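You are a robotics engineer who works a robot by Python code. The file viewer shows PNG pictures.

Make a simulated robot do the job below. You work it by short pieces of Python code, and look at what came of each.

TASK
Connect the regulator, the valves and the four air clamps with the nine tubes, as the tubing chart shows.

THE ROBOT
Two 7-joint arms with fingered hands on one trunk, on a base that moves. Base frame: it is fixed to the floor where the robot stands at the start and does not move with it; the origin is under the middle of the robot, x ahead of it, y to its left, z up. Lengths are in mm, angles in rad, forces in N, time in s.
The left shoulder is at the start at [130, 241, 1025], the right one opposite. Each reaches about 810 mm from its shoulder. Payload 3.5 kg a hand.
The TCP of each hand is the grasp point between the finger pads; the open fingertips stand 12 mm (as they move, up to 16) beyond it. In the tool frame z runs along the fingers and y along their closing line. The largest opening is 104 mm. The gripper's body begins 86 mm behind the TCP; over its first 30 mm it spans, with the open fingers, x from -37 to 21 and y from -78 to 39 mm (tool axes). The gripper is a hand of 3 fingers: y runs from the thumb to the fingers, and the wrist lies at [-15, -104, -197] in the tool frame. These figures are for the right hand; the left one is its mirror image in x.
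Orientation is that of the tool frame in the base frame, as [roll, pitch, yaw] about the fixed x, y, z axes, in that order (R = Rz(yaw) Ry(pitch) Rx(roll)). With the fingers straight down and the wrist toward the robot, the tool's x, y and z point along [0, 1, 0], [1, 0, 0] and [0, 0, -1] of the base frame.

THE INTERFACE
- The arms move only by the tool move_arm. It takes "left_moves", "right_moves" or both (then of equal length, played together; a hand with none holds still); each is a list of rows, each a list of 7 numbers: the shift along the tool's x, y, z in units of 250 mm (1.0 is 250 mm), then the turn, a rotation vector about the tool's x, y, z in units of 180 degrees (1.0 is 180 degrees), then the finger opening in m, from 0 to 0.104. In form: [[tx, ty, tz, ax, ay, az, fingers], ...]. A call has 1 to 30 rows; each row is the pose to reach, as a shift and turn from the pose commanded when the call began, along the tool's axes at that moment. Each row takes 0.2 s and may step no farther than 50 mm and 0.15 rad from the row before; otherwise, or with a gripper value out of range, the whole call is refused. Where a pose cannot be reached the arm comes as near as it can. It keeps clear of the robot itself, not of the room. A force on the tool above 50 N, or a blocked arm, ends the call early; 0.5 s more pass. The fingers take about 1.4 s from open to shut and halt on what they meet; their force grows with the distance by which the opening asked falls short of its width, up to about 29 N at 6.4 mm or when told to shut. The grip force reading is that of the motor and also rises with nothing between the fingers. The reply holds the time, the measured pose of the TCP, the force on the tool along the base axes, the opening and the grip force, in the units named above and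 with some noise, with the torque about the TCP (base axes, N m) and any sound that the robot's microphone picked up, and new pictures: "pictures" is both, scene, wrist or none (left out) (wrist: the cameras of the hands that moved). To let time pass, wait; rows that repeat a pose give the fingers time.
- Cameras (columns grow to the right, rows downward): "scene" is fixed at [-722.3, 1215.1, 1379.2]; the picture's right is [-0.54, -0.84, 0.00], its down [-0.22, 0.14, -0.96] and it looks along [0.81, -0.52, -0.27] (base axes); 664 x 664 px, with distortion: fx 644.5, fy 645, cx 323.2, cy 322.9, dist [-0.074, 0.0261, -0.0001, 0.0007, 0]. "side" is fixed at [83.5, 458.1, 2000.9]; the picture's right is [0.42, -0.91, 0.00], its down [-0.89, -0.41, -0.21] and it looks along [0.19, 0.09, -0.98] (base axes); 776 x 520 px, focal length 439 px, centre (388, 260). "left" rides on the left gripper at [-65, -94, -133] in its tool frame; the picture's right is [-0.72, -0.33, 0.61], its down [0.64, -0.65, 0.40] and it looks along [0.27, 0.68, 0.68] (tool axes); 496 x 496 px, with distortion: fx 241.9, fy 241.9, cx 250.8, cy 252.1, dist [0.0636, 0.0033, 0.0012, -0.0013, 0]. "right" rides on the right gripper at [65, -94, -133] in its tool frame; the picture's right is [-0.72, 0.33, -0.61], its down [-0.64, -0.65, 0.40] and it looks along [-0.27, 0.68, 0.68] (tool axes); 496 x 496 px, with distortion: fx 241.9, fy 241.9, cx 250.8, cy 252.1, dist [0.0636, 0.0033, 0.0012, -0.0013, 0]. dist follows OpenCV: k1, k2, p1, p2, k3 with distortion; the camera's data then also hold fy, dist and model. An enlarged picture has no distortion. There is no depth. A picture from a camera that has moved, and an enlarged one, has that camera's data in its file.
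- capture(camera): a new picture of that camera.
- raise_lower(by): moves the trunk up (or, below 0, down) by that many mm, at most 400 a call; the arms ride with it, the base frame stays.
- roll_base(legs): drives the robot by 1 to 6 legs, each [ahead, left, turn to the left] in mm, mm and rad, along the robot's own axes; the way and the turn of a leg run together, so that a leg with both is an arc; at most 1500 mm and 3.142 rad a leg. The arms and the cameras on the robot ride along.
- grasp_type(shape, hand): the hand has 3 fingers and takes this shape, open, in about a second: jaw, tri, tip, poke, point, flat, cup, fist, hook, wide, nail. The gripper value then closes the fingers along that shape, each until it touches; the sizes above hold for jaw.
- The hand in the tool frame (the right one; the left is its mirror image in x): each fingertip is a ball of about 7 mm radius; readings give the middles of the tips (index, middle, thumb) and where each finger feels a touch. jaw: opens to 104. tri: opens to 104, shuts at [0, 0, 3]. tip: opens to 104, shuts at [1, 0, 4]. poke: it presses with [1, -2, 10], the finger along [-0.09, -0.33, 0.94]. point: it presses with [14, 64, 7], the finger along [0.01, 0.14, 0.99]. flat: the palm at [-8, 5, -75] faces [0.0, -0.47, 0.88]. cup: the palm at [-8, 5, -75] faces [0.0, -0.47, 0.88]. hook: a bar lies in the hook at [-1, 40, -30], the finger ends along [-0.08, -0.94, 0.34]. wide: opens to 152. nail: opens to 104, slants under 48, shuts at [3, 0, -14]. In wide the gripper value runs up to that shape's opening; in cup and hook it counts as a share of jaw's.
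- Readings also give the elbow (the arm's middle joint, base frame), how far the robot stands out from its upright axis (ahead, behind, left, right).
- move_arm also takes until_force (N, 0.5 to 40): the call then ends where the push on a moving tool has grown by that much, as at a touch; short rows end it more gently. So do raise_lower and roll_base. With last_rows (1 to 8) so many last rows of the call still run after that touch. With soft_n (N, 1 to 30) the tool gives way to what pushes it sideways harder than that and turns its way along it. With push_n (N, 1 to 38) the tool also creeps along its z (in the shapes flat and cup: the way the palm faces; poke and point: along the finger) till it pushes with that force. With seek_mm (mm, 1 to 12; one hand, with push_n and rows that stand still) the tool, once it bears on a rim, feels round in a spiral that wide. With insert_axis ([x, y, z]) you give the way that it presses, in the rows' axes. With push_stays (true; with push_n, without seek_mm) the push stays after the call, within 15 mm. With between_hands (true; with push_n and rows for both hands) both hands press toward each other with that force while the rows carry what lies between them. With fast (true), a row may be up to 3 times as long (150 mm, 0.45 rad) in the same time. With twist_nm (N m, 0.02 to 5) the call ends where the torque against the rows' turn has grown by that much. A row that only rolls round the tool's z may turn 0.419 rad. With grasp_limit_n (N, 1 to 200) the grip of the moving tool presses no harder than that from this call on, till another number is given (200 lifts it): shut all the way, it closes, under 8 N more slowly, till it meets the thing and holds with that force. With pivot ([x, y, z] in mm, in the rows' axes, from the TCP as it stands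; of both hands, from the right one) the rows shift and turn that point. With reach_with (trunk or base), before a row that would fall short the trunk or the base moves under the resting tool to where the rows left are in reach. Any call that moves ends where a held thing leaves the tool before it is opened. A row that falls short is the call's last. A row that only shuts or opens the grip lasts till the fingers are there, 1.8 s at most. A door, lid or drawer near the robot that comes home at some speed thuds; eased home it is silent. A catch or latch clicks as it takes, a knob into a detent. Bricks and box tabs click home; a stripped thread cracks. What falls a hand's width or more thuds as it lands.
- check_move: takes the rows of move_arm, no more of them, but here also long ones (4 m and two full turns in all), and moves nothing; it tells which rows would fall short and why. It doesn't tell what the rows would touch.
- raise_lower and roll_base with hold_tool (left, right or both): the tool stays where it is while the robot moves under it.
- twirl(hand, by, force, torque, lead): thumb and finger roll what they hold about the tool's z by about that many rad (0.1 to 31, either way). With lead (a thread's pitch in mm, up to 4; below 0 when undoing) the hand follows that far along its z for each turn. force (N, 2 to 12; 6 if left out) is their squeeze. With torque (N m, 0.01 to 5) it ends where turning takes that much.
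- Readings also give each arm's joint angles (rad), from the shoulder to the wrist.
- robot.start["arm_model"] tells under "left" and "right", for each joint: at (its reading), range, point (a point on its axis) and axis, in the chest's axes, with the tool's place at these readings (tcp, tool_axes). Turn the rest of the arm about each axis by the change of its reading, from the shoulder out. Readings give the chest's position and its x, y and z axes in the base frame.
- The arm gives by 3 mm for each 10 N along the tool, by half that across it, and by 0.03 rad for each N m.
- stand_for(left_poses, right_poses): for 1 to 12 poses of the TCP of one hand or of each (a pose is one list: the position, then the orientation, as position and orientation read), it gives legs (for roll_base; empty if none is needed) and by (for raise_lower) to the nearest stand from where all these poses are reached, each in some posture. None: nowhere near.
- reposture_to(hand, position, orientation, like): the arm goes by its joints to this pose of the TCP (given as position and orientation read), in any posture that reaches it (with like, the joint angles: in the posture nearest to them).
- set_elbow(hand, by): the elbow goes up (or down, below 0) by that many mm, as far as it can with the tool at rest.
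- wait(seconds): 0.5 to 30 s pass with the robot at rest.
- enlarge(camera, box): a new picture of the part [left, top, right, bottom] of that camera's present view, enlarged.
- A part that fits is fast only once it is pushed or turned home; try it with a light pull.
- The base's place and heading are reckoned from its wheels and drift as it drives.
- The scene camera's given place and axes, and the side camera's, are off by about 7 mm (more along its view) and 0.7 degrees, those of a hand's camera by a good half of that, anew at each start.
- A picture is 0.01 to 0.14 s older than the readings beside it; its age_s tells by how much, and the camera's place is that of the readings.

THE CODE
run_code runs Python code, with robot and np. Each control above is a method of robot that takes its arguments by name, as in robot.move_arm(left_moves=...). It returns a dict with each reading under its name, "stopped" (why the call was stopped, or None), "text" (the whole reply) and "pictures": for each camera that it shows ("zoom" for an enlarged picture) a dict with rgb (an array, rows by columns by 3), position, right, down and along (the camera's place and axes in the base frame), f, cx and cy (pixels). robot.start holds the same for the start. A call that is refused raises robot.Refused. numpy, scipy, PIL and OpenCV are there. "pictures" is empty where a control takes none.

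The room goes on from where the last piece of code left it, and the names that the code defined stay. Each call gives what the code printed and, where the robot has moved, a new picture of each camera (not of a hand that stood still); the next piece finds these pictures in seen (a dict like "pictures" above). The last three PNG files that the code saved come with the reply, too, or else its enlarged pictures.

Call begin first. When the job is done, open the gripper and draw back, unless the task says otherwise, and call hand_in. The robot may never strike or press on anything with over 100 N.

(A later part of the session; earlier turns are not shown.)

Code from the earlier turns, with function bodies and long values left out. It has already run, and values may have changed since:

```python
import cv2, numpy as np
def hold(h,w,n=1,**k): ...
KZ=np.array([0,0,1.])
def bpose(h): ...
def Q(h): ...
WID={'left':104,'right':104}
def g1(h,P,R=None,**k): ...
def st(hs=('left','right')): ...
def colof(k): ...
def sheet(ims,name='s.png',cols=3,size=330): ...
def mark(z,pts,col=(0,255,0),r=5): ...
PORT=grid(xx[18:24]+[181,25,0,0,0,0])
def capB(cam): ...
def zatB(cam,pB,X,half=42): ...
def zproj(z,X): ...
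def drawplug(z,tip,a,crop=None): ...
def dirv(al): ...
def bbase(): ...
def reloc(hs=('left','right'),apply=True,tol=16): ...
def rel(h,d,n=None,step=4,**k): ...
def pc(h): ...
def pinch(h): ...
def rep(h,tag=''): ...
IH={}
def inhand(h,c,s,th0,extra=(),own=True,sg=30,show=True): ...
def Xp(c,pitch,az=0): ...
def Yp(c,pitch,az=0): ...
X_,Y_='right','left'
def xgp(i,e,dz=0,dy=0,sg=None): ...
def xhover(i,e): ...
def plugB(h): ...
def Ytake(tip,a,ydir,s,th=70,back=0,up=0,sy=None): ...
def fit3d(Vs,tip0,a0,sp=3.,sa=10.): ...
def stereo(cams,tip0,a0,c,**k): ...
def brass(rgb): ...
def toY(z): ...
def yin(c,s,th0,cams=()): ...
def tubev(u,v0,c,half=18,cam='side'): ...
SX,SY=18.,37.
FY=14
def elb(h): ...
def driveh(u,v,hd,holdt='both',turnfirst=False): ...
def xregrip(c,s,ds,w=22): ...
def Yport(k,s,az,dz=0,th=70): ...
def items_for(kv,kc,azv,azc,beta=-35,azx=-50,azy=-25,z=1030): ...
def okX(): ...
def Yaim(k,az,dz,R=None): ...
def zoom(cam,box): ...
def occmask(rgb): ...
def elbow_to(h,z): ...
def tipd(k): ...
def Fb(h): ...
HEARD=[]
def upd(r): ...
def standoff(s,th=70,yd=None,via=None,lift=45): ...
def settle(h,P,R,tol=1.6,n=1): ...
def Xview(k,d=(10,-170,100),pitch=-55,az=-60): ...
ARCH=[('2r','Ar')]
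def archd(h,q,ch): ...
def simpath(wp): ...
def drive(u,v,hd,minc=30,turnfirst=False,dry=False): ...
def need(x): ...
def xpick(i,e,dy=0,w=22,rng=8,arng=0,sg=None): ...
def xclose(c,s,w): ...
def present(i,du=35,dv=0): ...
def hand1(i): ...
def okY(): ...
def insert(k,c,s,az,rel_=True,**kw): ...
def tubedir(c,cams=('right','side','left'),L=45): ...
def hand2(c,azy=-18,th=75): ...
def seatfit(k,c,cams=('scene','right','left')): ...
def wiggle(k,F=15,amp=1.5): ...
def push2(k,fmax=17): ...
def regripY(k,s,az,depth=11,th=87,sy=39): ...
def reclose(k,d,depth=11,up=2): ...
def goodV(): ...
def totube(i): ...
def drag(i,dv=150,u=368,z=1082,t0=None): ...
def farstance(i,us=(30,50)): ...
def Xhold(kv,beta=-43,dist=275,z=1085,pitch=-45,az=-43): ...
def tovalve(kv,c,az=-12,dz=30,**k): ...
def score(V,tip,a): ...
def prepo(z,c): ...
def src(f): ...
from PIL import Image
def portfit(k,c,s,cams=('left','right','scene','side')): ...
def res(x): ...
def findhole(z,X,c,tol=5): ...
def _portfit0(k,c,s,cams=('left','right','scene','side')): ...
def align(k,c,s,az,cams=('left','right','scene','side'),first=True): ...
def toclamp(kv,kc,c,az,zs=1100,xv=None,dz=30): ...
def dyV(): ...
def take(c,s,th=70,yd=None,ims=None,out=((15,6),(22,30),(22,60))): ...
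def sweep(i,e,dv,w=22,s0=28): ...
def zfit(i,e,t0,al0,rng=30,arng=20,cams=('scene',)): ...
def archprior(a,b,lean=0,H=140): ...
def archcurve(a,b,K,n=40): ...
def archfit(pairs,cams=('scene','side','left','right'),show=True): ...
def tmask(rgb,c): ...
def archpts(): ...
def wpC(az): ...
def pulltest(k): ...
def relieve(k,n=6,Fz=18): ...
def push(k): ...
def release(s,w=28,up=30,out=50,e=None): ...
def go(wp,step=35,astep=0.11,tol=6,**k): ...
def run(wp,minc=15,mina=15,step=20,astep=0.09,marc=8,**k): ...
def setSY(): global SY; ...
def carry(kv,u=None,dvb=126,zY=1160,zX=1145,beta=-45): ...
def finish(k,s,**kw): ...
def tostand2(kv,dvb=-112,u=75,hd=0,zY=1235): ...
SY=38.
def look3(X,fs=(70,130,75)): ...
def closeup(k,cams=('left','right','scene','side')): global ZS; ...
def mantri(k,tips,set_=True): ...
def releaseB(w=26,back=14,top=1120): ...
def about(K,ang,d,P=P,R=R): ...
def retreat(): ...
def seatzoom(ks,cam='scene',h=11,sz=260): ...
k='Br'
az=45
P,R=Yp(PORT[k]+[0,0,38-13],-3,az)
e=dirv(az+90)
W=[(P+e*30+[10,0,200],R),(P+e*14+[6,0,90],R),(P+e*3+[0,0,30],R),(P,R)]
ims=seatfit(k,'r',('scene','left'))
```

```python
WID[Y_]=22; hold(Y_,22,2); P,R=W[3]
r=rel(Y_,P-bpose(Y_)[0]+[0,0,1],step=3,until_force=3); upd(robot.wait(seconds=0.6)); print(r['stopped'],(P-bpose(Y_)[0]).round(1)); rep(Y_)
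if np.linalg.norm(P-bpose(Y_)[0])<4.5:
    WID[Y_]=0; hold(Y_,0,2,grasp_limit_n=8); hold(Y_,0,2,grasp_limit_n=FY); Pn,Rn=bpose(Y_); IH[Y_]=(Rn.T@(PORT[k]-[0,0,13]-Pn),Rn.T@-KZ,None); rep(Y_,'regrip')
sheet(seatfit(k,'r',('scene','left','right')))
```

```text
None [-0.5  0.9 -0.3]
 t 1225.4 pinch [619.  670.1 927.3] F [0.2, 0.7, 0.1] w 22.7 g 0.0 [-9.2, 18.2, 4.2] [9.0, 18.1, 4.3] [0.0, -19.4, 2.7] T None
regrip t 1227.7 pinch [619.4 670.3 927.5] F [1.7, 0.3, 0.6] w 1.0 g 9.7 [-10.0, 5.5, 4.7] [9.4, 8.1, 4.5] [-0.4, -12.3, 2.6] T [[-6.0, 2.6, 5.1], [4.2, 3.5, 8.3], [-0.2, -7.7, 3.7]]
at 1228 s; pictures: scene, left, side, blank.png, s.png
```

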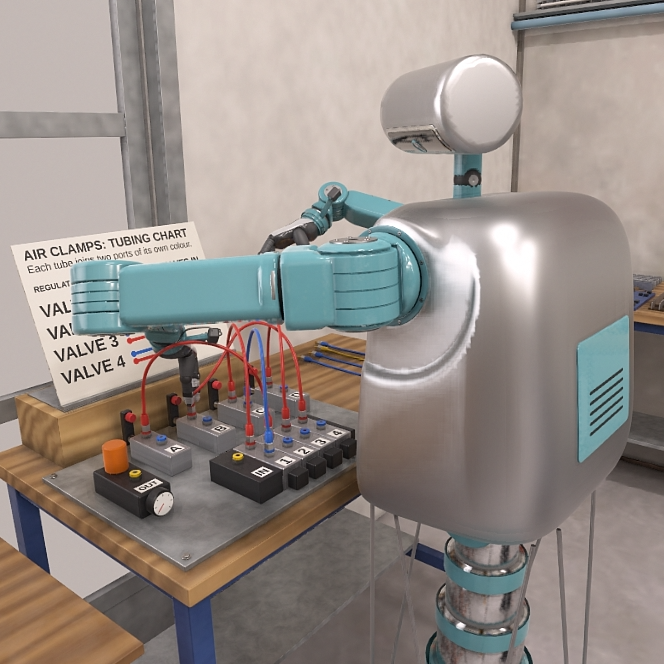

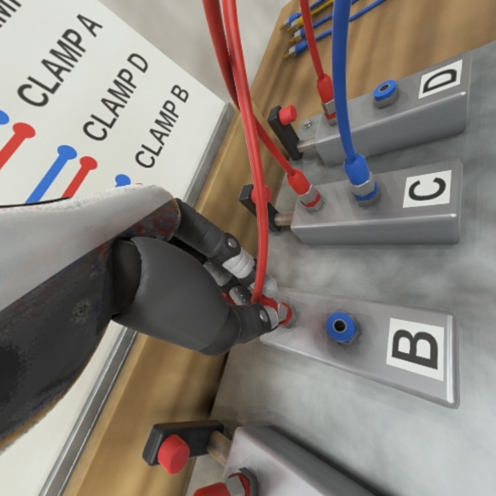

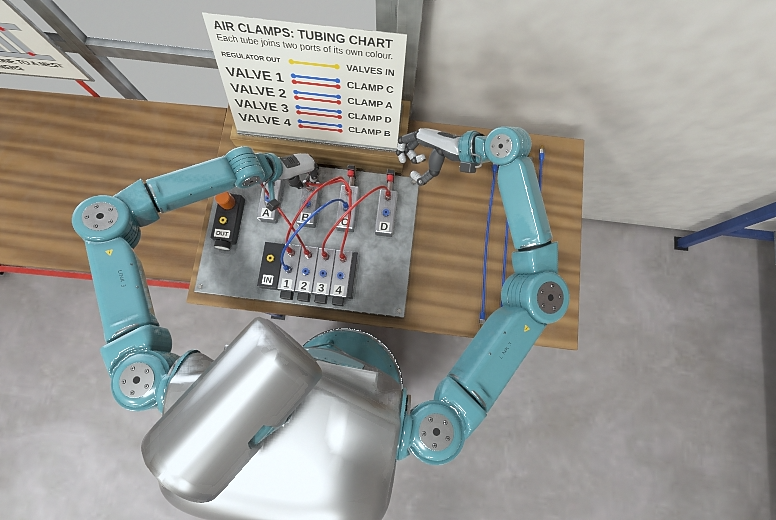

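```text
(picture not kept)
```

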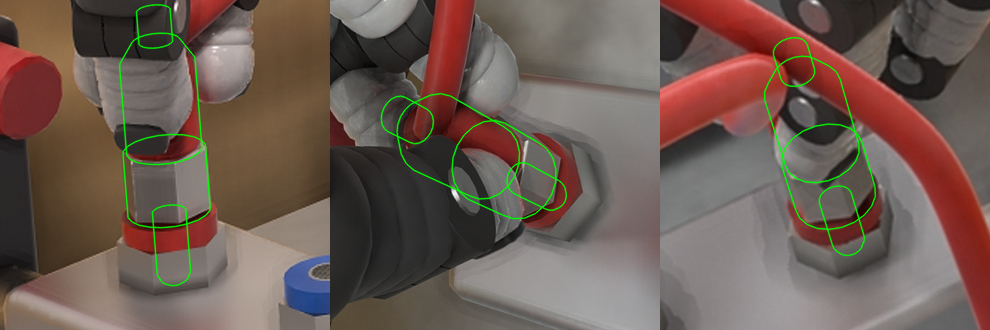

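```python
n0=len(HEARD); push2(k,13); upd(robot.wait(seconds=0.5)); rep(Y_); ims=seatfit(k,'r',('scene','right'))
for i in range(8):
    if Fb(Y_)[2]<1.5: break
    rel(Y_,[0,0,min(3,Fb(Y_)[2]/2)],n=1)
upd(robot.wait(seconds=0.5)); rep(Y_); ims+=seatfit(k,'r',('scene','right')); sheet(ims); print(HEARD[n0:])
```

```text
push depth/N -13/3 -12/6 -12/7 -15/11 -15/13 -15/16 [ 1.3  2.3 16. ] [0.09, 0.04, -0.03]
 t 1231.6 pinch [622.  669.  925.2] F [-0.1, 2.6, 16.6] w 1.6 g 14.2 [-10.4, 6.8, 4.8] [7.9, 6.2, 4.0] [-0.4, -12.3, 2.6] T [[-6.1, 2.5, 5.6], [3.6, 2.4, 8.5], [-0.9, -7.8, 2.7]]
 t 1233.9 pinch [619.9 671.6 925.9] F [2.7, 0.3, -0.4] w 1.0 g 14.2 [-10.4, 6.8, 4.8] [7.9, 7.6, 4.0] [0.4, -11.5, 3.0] T [[-6.0, 4.4, 5.0], [4.2, 4.1, 9.6], [-0.8, -6.3, 2.8]]
[]
at 1234 s; pictures: scene, side, blank.png, s.png
```

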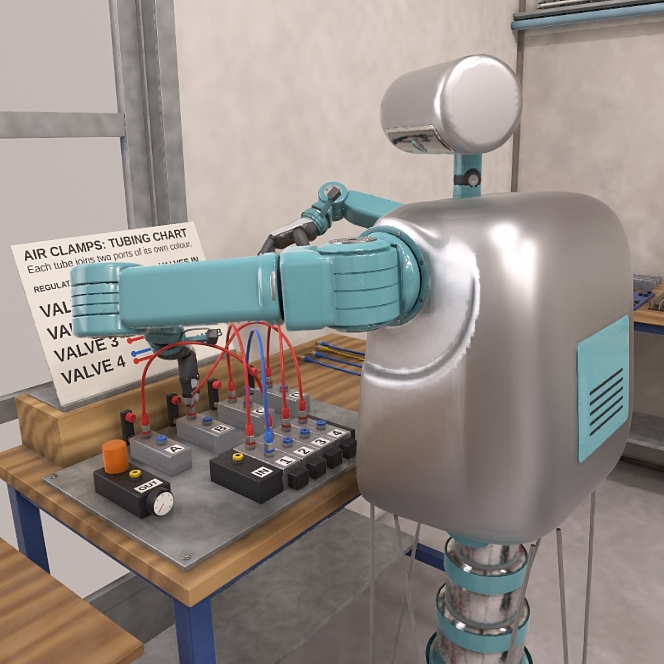

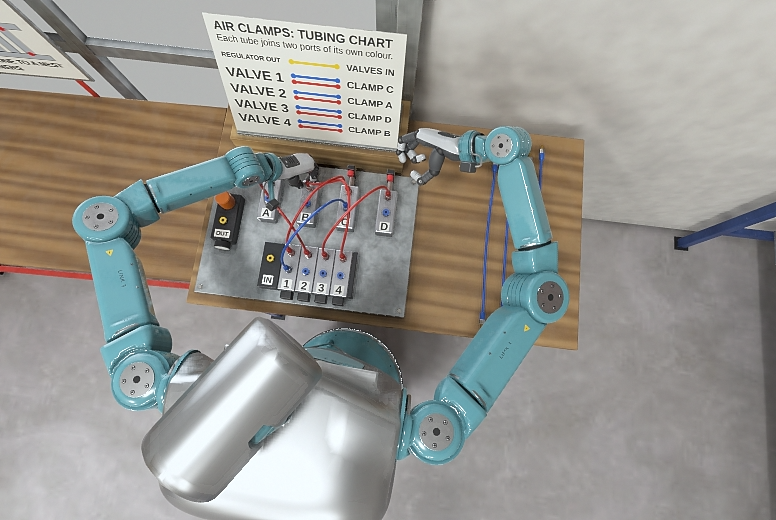

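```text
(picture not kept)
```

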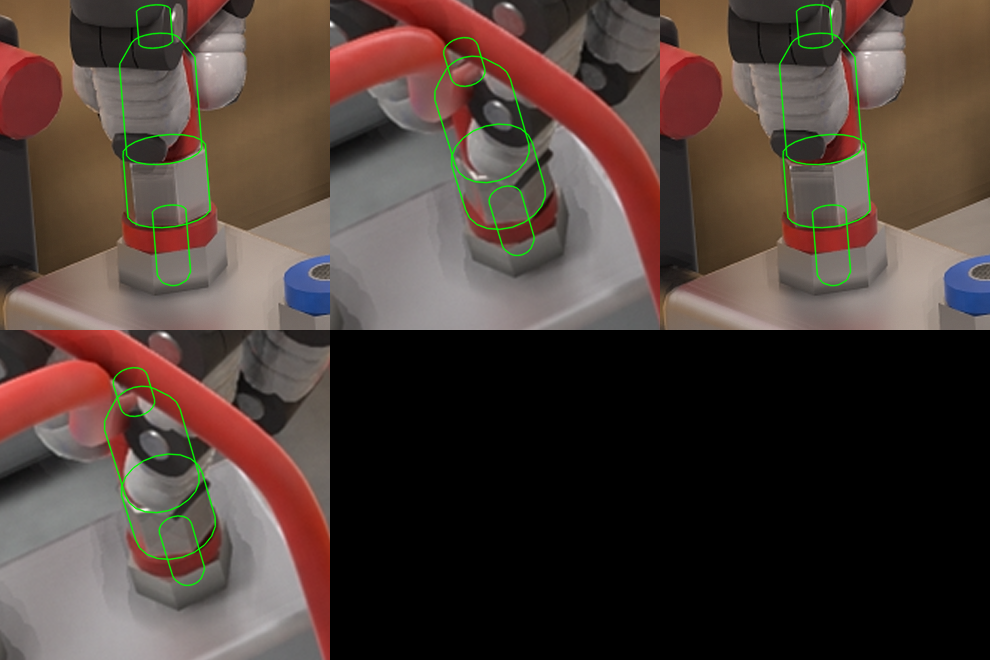

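```python
WID[Y_]=22; hold(Y_,22,2); ok=go({Y_:[W[2],W[1]]},step=7,until_force=3); print(ok,Fb(Y_).round(1))
if ok: ok=go({Y_:[W[0]]},step=12,until_force=3); print(ok,Fb(Y_).round(1))
if ok: WID[Y_]=28; retreat(); seatzoom(['Ar','Br','Cr','Dr','2r'])
```

```text
True [-0.   0.6  0.4]
True [-0.3  0.7  0.5]
  sim l m0.85 c172 ch164 e0 arch 211/85; r m0.59 c159 ch147 e0 arch 288/135; arms 223
  sim l m0.35 c216 ch158 e0 arch 243/110; r m0.49 c180 ch151 e0 arch 310/145; arms 243
 elbow left [ 369.  977. 1297.]
at 1249 s; pictures: scene, right, left, side, blank.png, a.png
```

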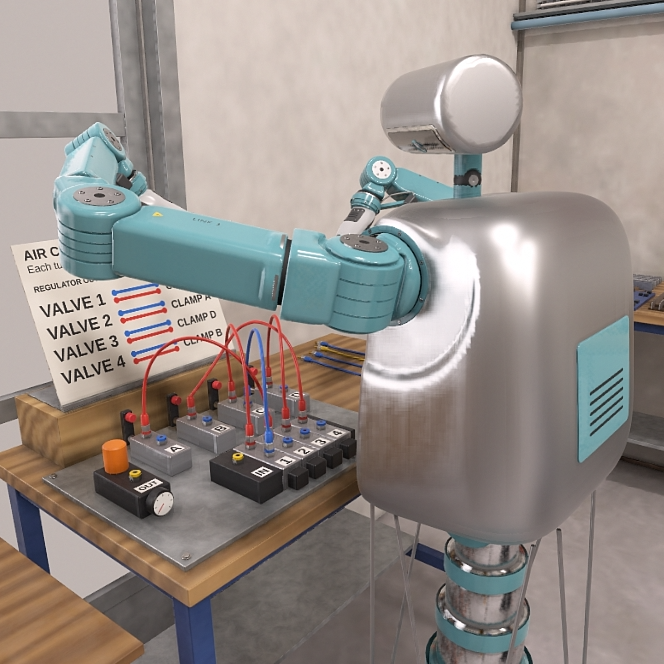

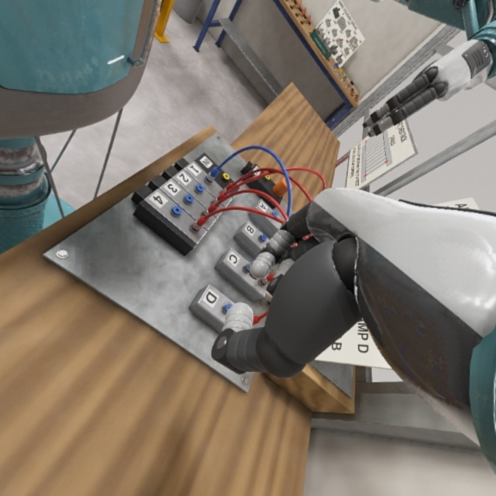

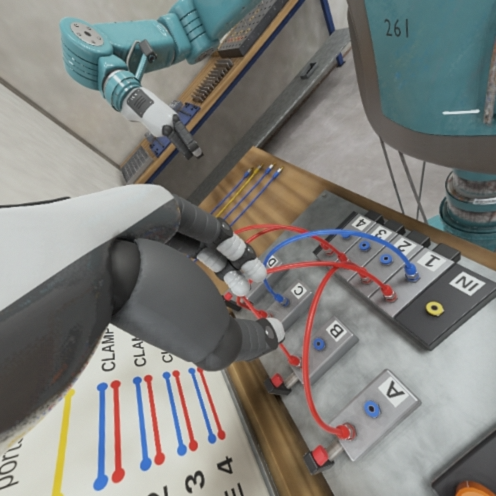

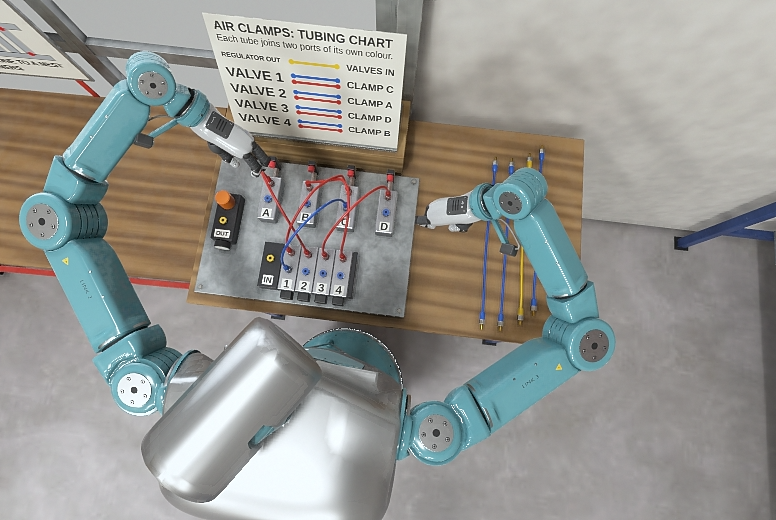

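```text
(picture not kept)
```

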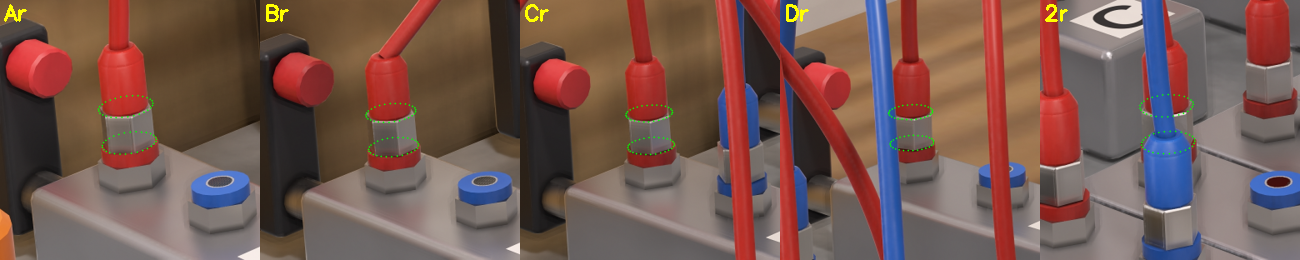

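```python
totube(3); sweep(3,'n',22)
ok,ims=xpick(3,'n',sg=19,rng=12,arng=6); print(ok)
if ok: ims+=present(3,du=45)
sheet(ims); st()
```

```text
drive c247 a133 base [ -1.3 281.2 -20.7] None
reloc {'left': 0, 'right': 5} [2.06 4.59 0.05] yaw mrad -3.6 res med 0.24 max 0.49
  sim r m0.55 c68 ch110 e0 arch 415/335; arms 201
 plug [304.5 178.7 846.2] 179.6 score 575 moved [1.1 1.7]
 down [330.9 179.3 848.8]
  sim r m0.72 c53 ch99 e0 arch 392/314; arms 195
 plug [305.4 202.5 846.2] 169.9 score 572 moved [0.9 1.8]
 touch [324.8 200.2 847.6] [[6.3, 15.0, -6.5], None, None]
 shut at z 847.2 gap 20.3 [[0.9, 4.4, -12.1], None, [1.7, -8.6, -13.9]]
 inhand right s 18.6 out 4.9 y -0.1 th 2.6 be -0.1 score [371]
True
 inhand right s 18.5 out 4.6 y 0.2 th 1.5 be -0.1 score [349]
left [ 515.2  302.  1192. ] F [0.2, -0.4, -0.3] w 29.2 g 0.1 q [ 1.93  0.74 -1.46  1.33  2.29 -1.6  -0.94] m0.40 c247
right [382.2 198.  954.3] F [0.4, 0.1, 0.2] w 6.2 g 29.1 q [ 1.06  0.48 -1.44  2.22  0.45 -1.   -0.24] m0.29 c127
at 1282 s; pictures: scene, right, left, side, blank.png, s.png
```

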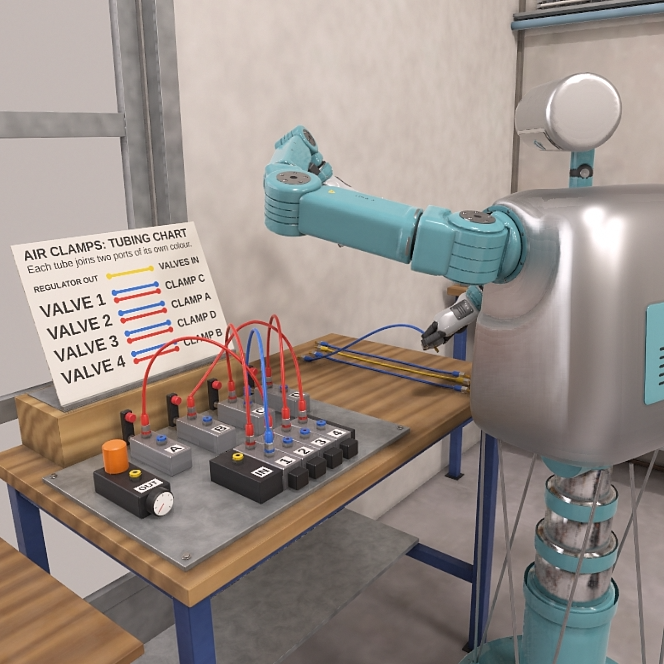

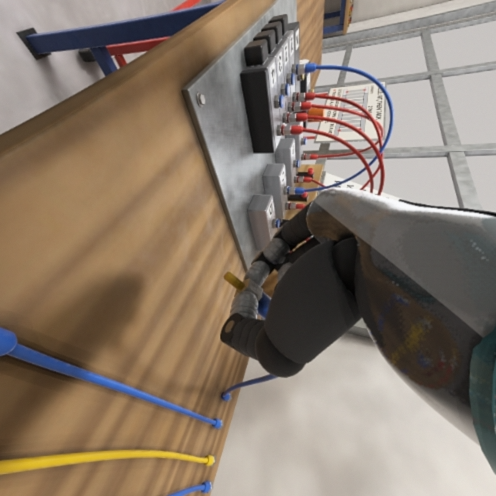

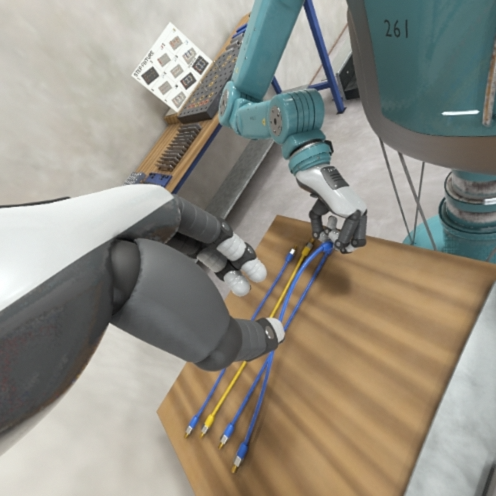

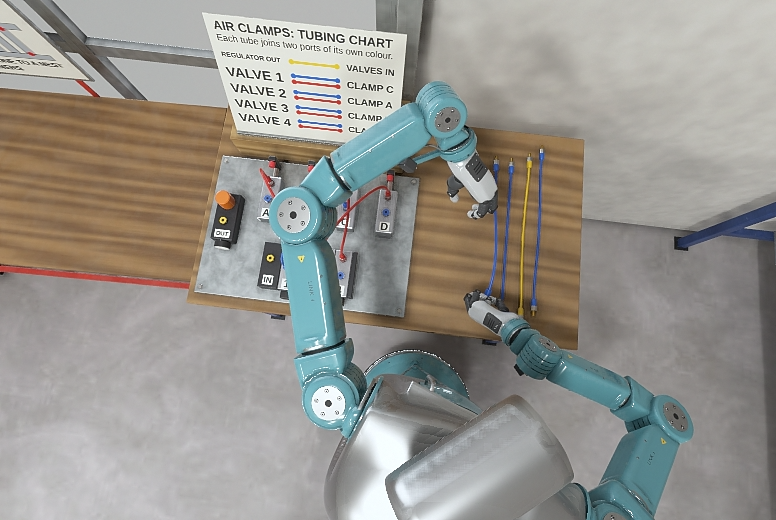

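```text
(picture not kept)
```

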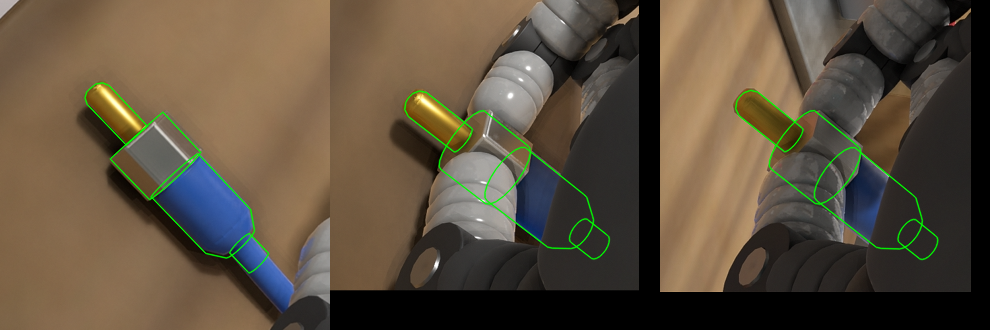

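```python
c=pinch(X_); g1(X_,*Xp(c+[15,0,3],42,-6),step=8); need(okX())
setSY(); ok,ims=hand1(3); print(ok,SY,dyV())
if ok and goodV():
    ims.append(drag(3,dv=140,u=358,z=1092))
sheet(ims); st(); rep(Y_)
```

```text
sim l m0.47 c222 ch147 e0 arch 89/227; arms 81
 stereo shift [-2.9 -2.8  0.9] turn 0.3 a [-0.72  0.08 -0.69] score [324, 273]
 approach None [-0.9  1.1 -1.4] [[-12.1, 23.2, 12.8], None, None]
shut t 1292.0 pinch [401.4 194.7 979. ] F [0.3, -1.0, 0.6] w 6.9 g 7.8 [-8.6, 8.2, 3.2] [8.5, 9.5, 3.9] [-0.3, -12.5, 2.3] T [[-5.2, 5.1, 5.5], [4.4, 6.1, 3.4], [0.3, -5.7, 1.8]]
off t 1295.5 pinch [401.5 194.9 978.7] F [0.2, -0.2, -0.4] w 6.9 g 9.1 [-9.5, 9.3, 3.5] [8.6, 9.7, 4.8] [-1.2, -10.9, 1.8] T [[-6.3, 4.2, 5.4], [5.1, 6.5, 4.6], [0.0, -6.0, 3.1]]
True 37.3 0.3999999999999986
  sim r m0.12 c156 ch73 e0 arch 486/347; arms 39
  sim l m0.52 c185 ch156 e0 arch 93/178; arms 121
side 3 f [658.12 187.97 846.2 ] -27.4 368
left [ 358.2  334.8 1094. ] F [0.2, -0.4, -0.1] w 6.2 g 10.2 q [ 1.77  1.04 -1.58  2.    2.36 -1.29 -0.52] m0.51 c260
right [476.3   4.7 986.8] F [0.1, -0.4, 0.2] w 26.8 g 0.0 q [ 1.48  0.49 -1.39  1.2   1.96 -1.26 -1.39] m0.75 c168
 t 1301.3 pinch [ 356.1  334.4 1090.3] F [0.2, -0.4, -0.1] w 6.2 g 10.2 [-9.0, 8.3, 3.7] [9.0, 8.4, 4.1] [-0.9, -12.2, 2.6] T [[-6.0, 4.2, 5.1], [5.3, 5.4, 4.8], [-0.2, -5.7, 3.2]]
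at 1301 s; pictures: scene, right, left, side, blank.png, s.png
```

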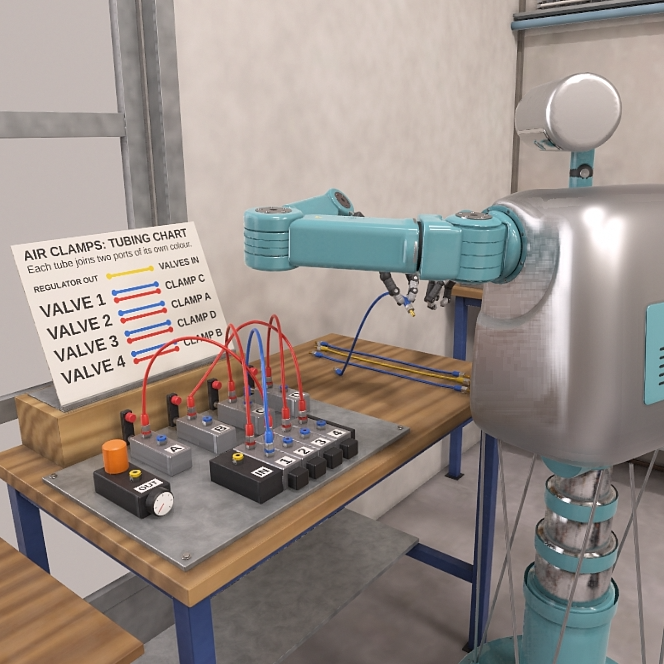

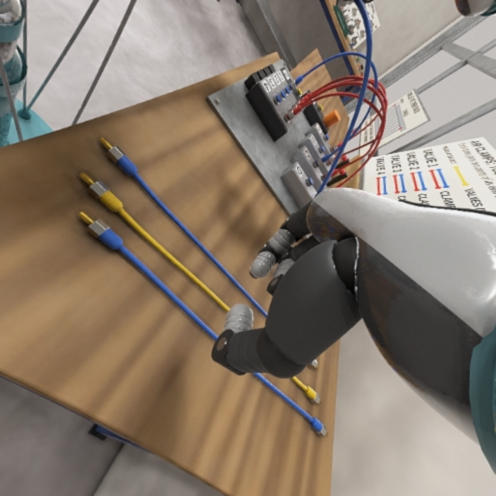

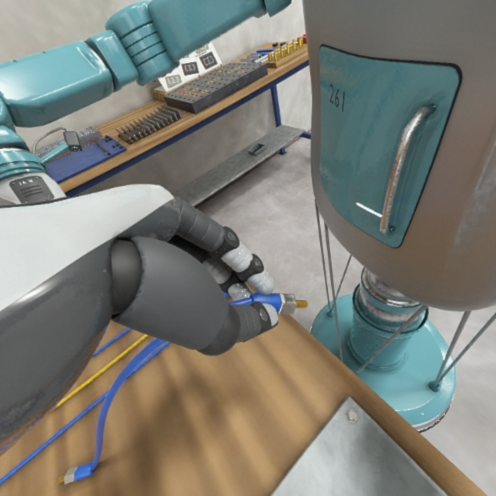

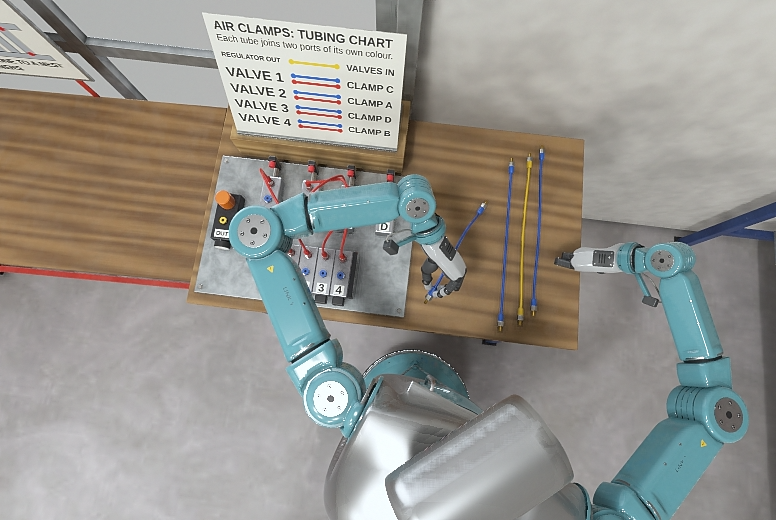

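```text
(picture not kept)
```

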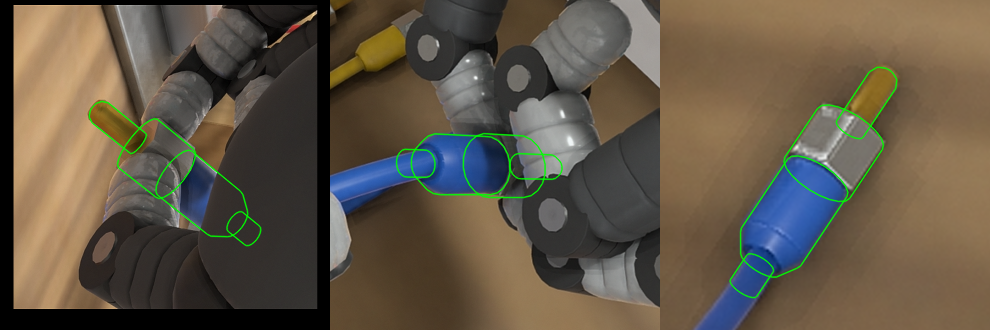

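```python
u,v,hd,z=farstance(3); need(driveh(u,v,hd)); reloc(); need(okY())
ok,ims=xpick(3,'f',sg=20,rng=12,arng=15); print(ok)
if ok:
    carry('4b'); ims+=yin('b',1,74)
    for az in(-20,-12):
        P,R=Yaim('4b',az,-14); simpath({Y_:[(P+[0,0,200],R),(P,R)],X_:[Xhold('4b',z=1125,dist=265),Xhold('4b',z=1100,dist=270)]})
sheet(ims); st(); rep(Y_); rep(X_)
```

```text
63 (50, np.float64(307.9675772362049), -3, 1235.0) [m0.72 c103 d102] [m0.66 c143 d99] [m0.65 c259 d207] [m0.63 c253 d129]
    [ 1.18  0.32 -1.3   0.91  1.58 -0.85 -0.78] [ 1.28  0.26 -1.25  0.74  1.65 -0.95 -0.89] [ 1.29  1.25 -1.26  1.86  1.95 -1.11 -1.22] [ 1.59  0.55 -1.35  1.88  2.22 -1.37 -0.38]
base [ 52.9 306.8  -3.6] None
reloc {'left': 0, 'right': 4} [-2.62 -0.76 -0.01] yaw mrad -2.5 res med 0.83 max 11.97
  sim r m0.51 c53 ch88 e0 arch 348/248; arms 195
 plug [655.6 185.5 846.2] -29.6 score 562 moved [-2.5 -2.5]
 touch [639.  195.5 848.1] [[6.6, 14.0, -6.9], None, None]
 shut at z 847.8 gap 21.3 [[2.8, 6.9, -15.5], None, [3.0, -8.1, -15.0]]
 inhand right s 18.9 out 1.3 y 0.6 th -1.3 be 1.9 score [378]
True
  sim r m0.68 c81 ch106 e0 arch 338/217; l m0.43 c267 ch137 e0 arch 136/161; arms 213
base [-27.4 312.1  19.7] None
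 elbow left [ 216.  678. 1285.]
 drive c179 a128 base [-30.  432.3  19.8] None
reloc {'left': 2, 'right': 5} [ 0.04  0.94 -0.11] yaw mrad 15.7 res med 0.68 max 1.25
 inhand left s 41.3 out 0.7 y 0.4 th 65.6 be -4.4 score [281]
  sim l m0.58 c47 ch102 e0 arch 36/16; r m0.70 c161 ch181 e0 arch 292/124; arms 255
  sim l m0.58 c47 ch101 e0 arch 49/29; r m0.71 c161 ch181 e0 arch 292/124; arms 250
left [ 403.   554.1 1162.5] F [0.3, -0.1, 0.1] w 6.8 g 10.0 q [ 1.84  0.16 -1.38  1.18  2.25 -1.56 -1.34] m0.45 c282
right [ 599.5  356.1 1132.2] F [-0.2, 0.0, 0.2] w 6.5 g 28.8 q [ 1.56  0.98 -1.21  1.19  2.15 -1.25 -0.05] m0.71 c177
 t 1329.2 pinch [ 403.   552.9 1158.4] F [0.3, -0.1, 0.1] w 6.8 g 10.0 [-8.7, 8.3, 4.3] [9.0, 8.4, 4.1] [-0.4, -11.7, 2.4] T [[-5.1, 5.5, 5.2], [5.4, 5.8, 4.1], [0.2, -5.8, 3.2]]
 t 1329.2 pinch [ 604.8  350.8 1145.2] F [-0.2, 0.0, 0.2] w 6.5 g 28.8 [3.2, 9.5, -13.9]  [3.4, -12.0, -15.5] T [[4.4, 6.3, -13.4], None, [4.9, -8.1, -15.2]]
at 1330 s; pictures: scene, right, left, side, blank.png, s.png
```

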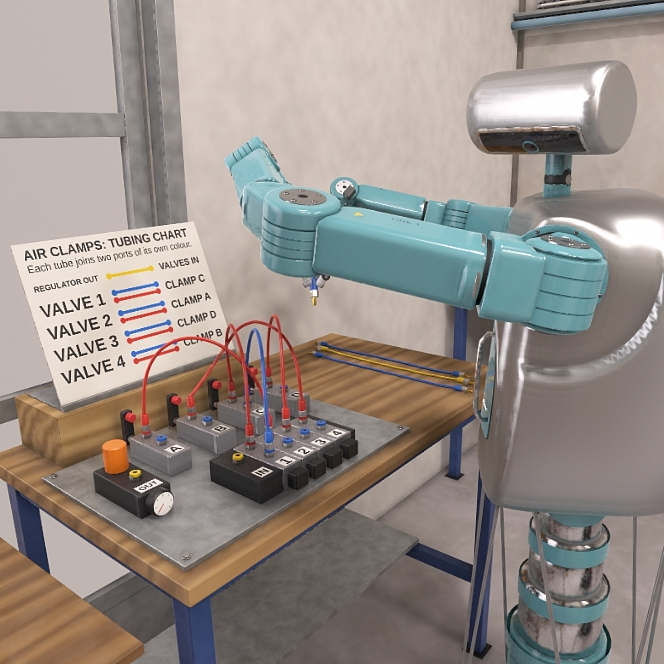

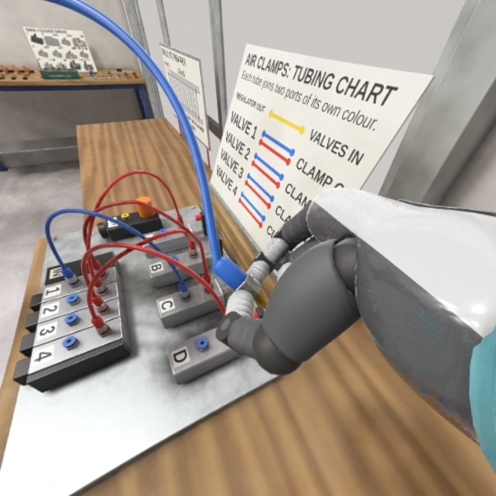

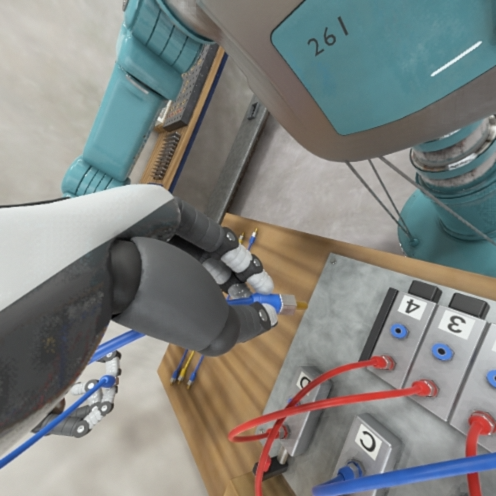

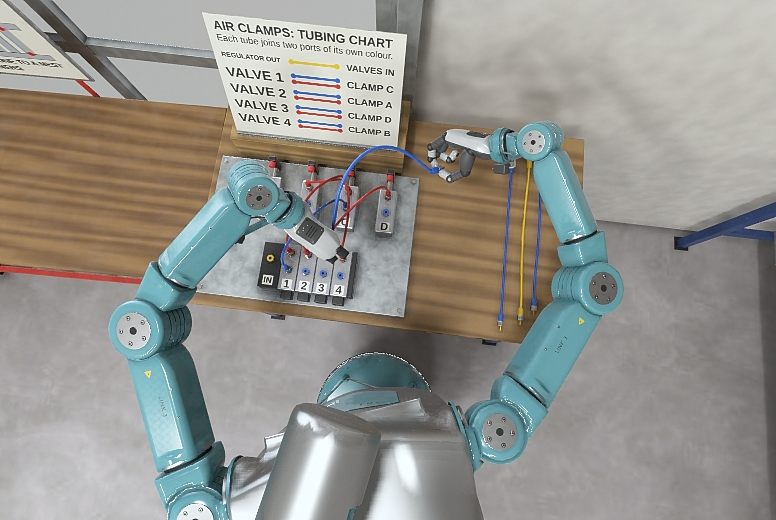

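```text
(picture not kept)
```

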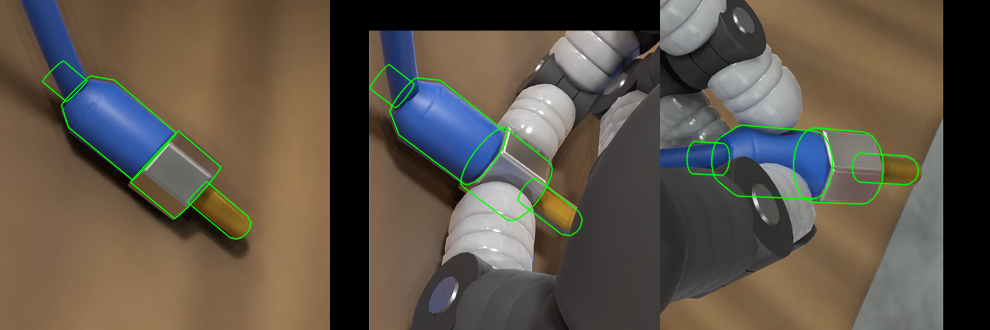

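```python
SY=41
ims=tovalve('4b','b',az=-10,z=1105,dist=268)
ims+=align('4b','b',1,-10); sheet(ims); rep(Y_)
```

```text
inhand left s 41.1 out 0.5 y 0.2 th 65.6 be -4.2 score [279]
  sim l m0.58 c254 ch101 e0 arch 220/118; r m0.68 c171 ch182 e0 arch 304/138; arms 255
 elbow left [ 157.  885. 1258.]
  sim l m0.69 c186 ch135 e0 arch 159/80; r m0.66 c164 ch183 e0 arch 293/126; arms 251
 elbow left [ 155.  891. 1224.]
  sim l m0.69 c91 ch136 e0 arch 83/50; arms 252
 elbow left [ 152.  889. 1178.]
 t 1338.7 pinch [391.7 557.1 973.8] F [-0.8, 0.0, 0.7] w 7.5 g 10.0 [-8.1, 8.6, 3.6] [8.8, 7.7, 4.1] [-0.4, -11.7, 2.4] T [[-4.6, 3.8, 5.6], [6.7, 5.0, 4.5], [-0.1, -6.4, 3.0]]
 portfit 4b tip-port [-3.6  4.3 31.5] tilt [-5.4  2.1] s 40.6 [-2.  -0.9] [('left', (0.9900000095367432, -1.1, -1.1)), ('right', (0.9599999785423279, 0.4, -0.2)), ('scene', (0.8899999856948853, -0.0, -0.1))] [272, 70, 228]
 portfit 4b tip-port [ 1.5  0.4 14.5] tilt [3.4 1.2] s 40.1 [-1.5 -1. ] [('left', (0.9900000095367432, -0.2, -1.5)), ('right', (0.9599999785423279, 0.4, -0.3)), ('scene', (0.8799999952316284, -0.0, -0.1))] [261, 93, 96]
 portfit 4b tip-port [ 0.9 -0.6 13.5] tilt [4.  0.3] s 40.4 [-0.4 -0.2] [('left', (0.9900000095367432, 0.1, -0.9)), ('right', (0.9700000286102295, 0.4, -0.2)), ('scene', (0.8799999952316284, 0.1, 0.0))] [269, 93, 93]
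 portfit 4b tip-port [ 0.1  1.1 13.8] tilt [3.4 0.9] s 39.5 [-1.  -1.3] [('left', (0.9900000095367432, 0.5, -1.5)), ('right', (0.9700000286102295, 0.4, -0.2)), ('scene', (0.8799999952316284, 0.0, 0.0))] [271, 94, 97]
 portfit 4b tip-port [-0.2  1.2 13.7] tilt [2.5 1.1] s 39.6 [-1.  -1.7] [('left', (0.9900000095367432, 0.5, -1.5)), ('right', (0.9599999785423279, 0.3, -0.2)), ('scene', (0.8799999952316284, 0.0, 0.0))] [273, 92, 97]
 t 1345.2 pinch [388.7 555.8 955.1] F [-0.4, -0.2, 0.1] w 7.7 g 9.9 [-9.4, 8.0, 2.8] [8.2, 8.5, 3.8] [0.3, -10.3, 1.3] T [[-5.5, 3.3, 5.3], [6.1, 5.6, 4.4], [0.8, -5.9, 3.6]]
at 1345 s; pictures: scene, right, left, side, blank.png, s.png
```

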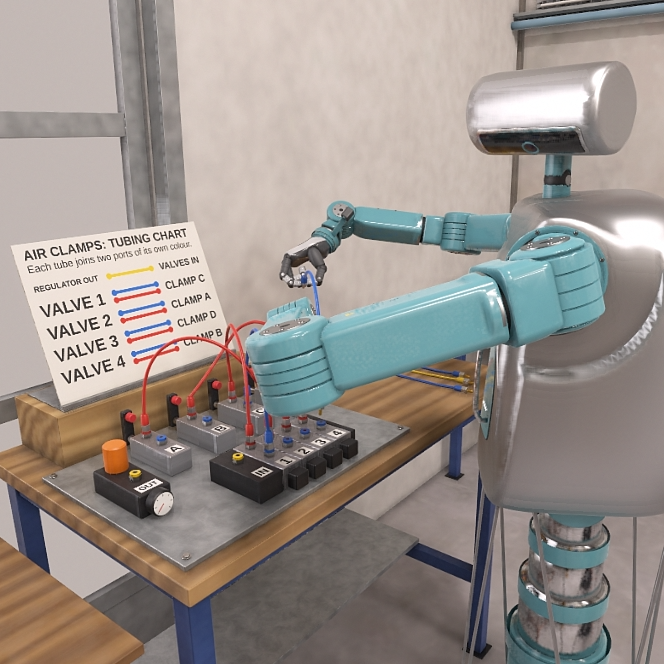

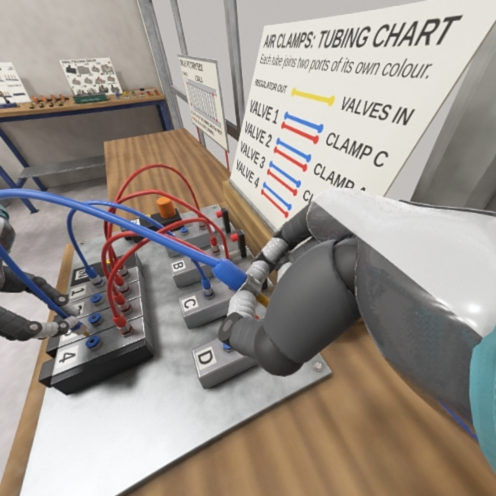

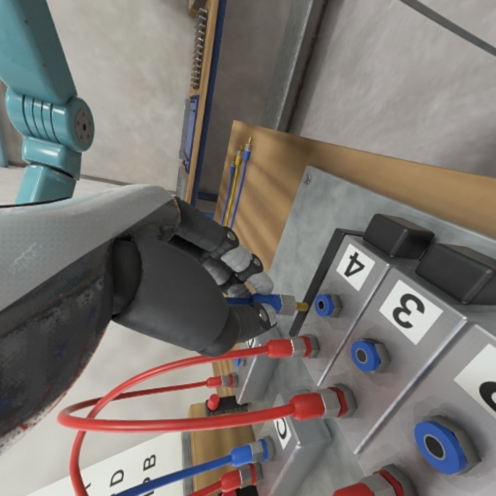

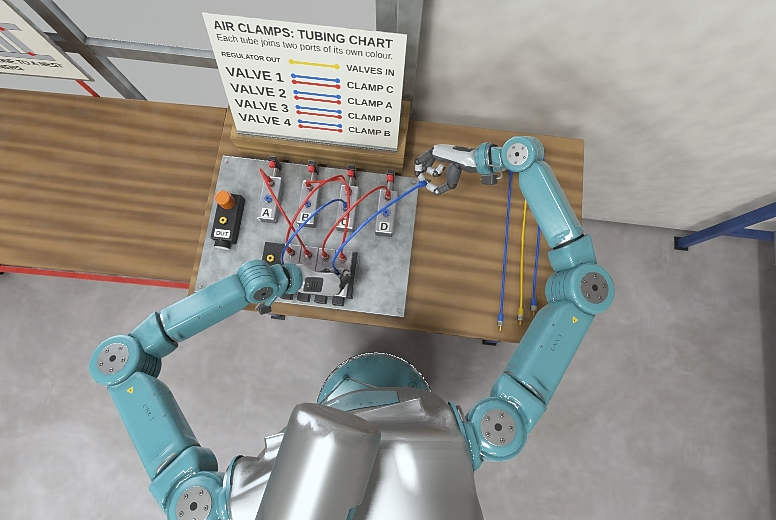

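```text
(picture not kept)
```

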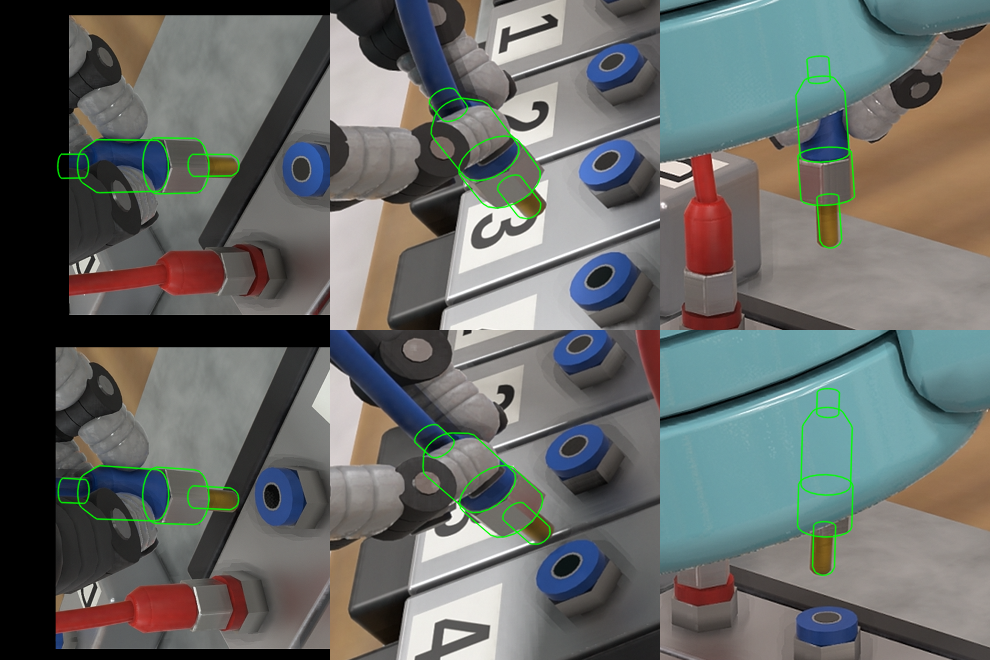

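```python
ok=finish('4b',1); print(ok); ims=seatfit('4b','b',('right','left'))
if ok:
    tostand2('4b',dvb=-90,u=55,hd=-3); d=tubedir('b'); ims+=inhand(X_,'b',-1,0,sg=SX); st()
sheet(ims)
```

```text
entry None [ 0.5 -3.7 -3.8] [-0.2  1.1  3.3]
 push depth/N -3/4 -5/7 -7/6 -7/10 -8/14 -8/15 -9/17 [-0.4  1.2 16.6] [-0.02, 0.01, 0.02]
   [ 1.1 -2.1 -8.7] [-0.3  0.9 15.7] [-0.03, -0.04, 0.04] True
   [ 1.3 -2.3 -9.8] [ 0.4  1.  17.8] [-0.02, -0.04, -0.03] True
  HEARD snap
   [  1.8  -1.3 -14.1] [ 0.9 -0.3 10. ] [-0.07, 0.0, -0.01] True
 pull -1.2 N (peak -2.9), tip depth -11.4
 snapped 4b pull ok False
  sim l m0.42 c65 ch145 e0 arch 87/64; arms 292
True
  sim l m0.26 c145 ch47 e0 arch 162/108; arms 239
base [ 63.3 468.3  -2.6] None
reloc {'left': 1, 'right': 4} [-2.17 -3.83  0.12] yaw mrad -11.8 res med 0.45 max 1.98
 tube leaves az 126 el 24 (score 2.5 of 3); kink 22 toward az 96
 inhand right s 18.7 out 1.9 y 0.7 th -2.3 be 2.5 score [460]
left [ 479.9  572.3 1236.2] F [-0.5, -0.6, -0.2] w 32.9 g 0.0 q [ 2.03  0.82 -1.34  1.79  2.21 -1.36 -0.75] m0.65 c323
right [ 580.1  379.5 1091.7] F [0.2, -0.3, -1.0] w 5.9 g 29.3 q [ 1.5   0.53 -1.25  1.17  2.19 -1.22 -0.09] m0.67 c167
at 1373 s; pictures: scene, right, left, side, blank.png, s.png
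```

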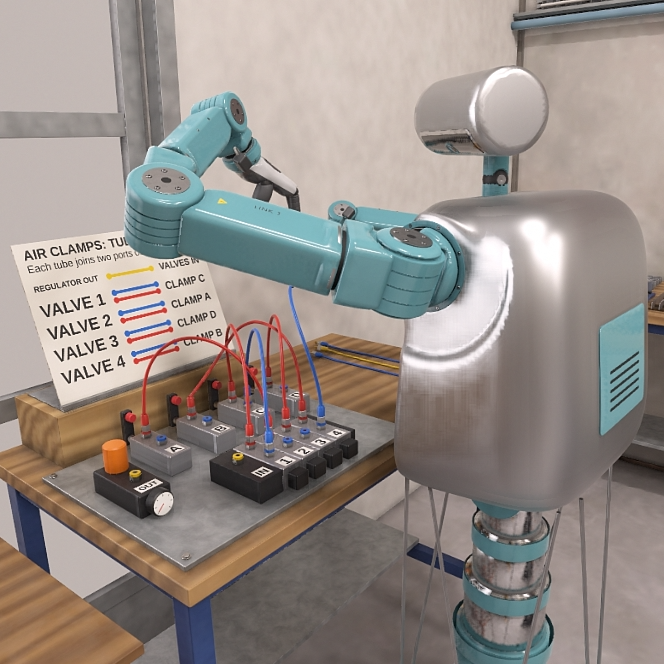

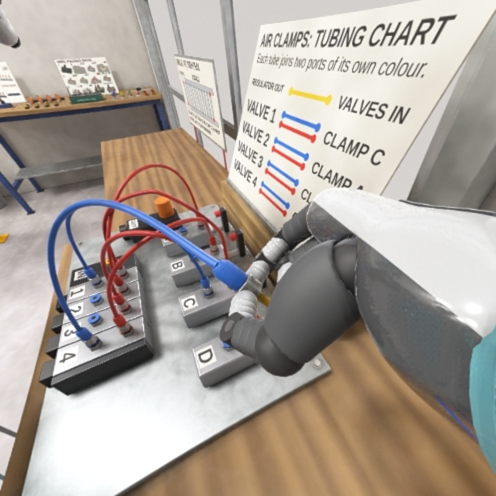

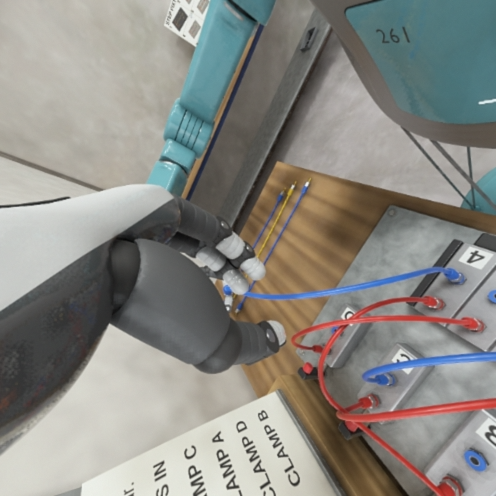

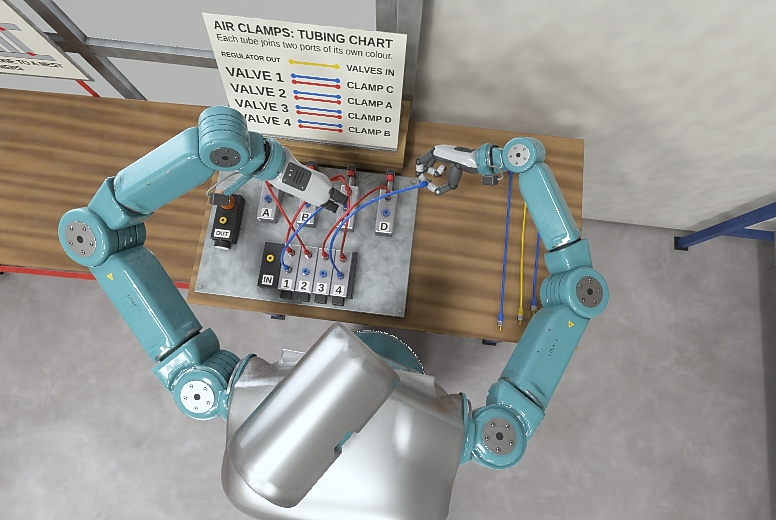

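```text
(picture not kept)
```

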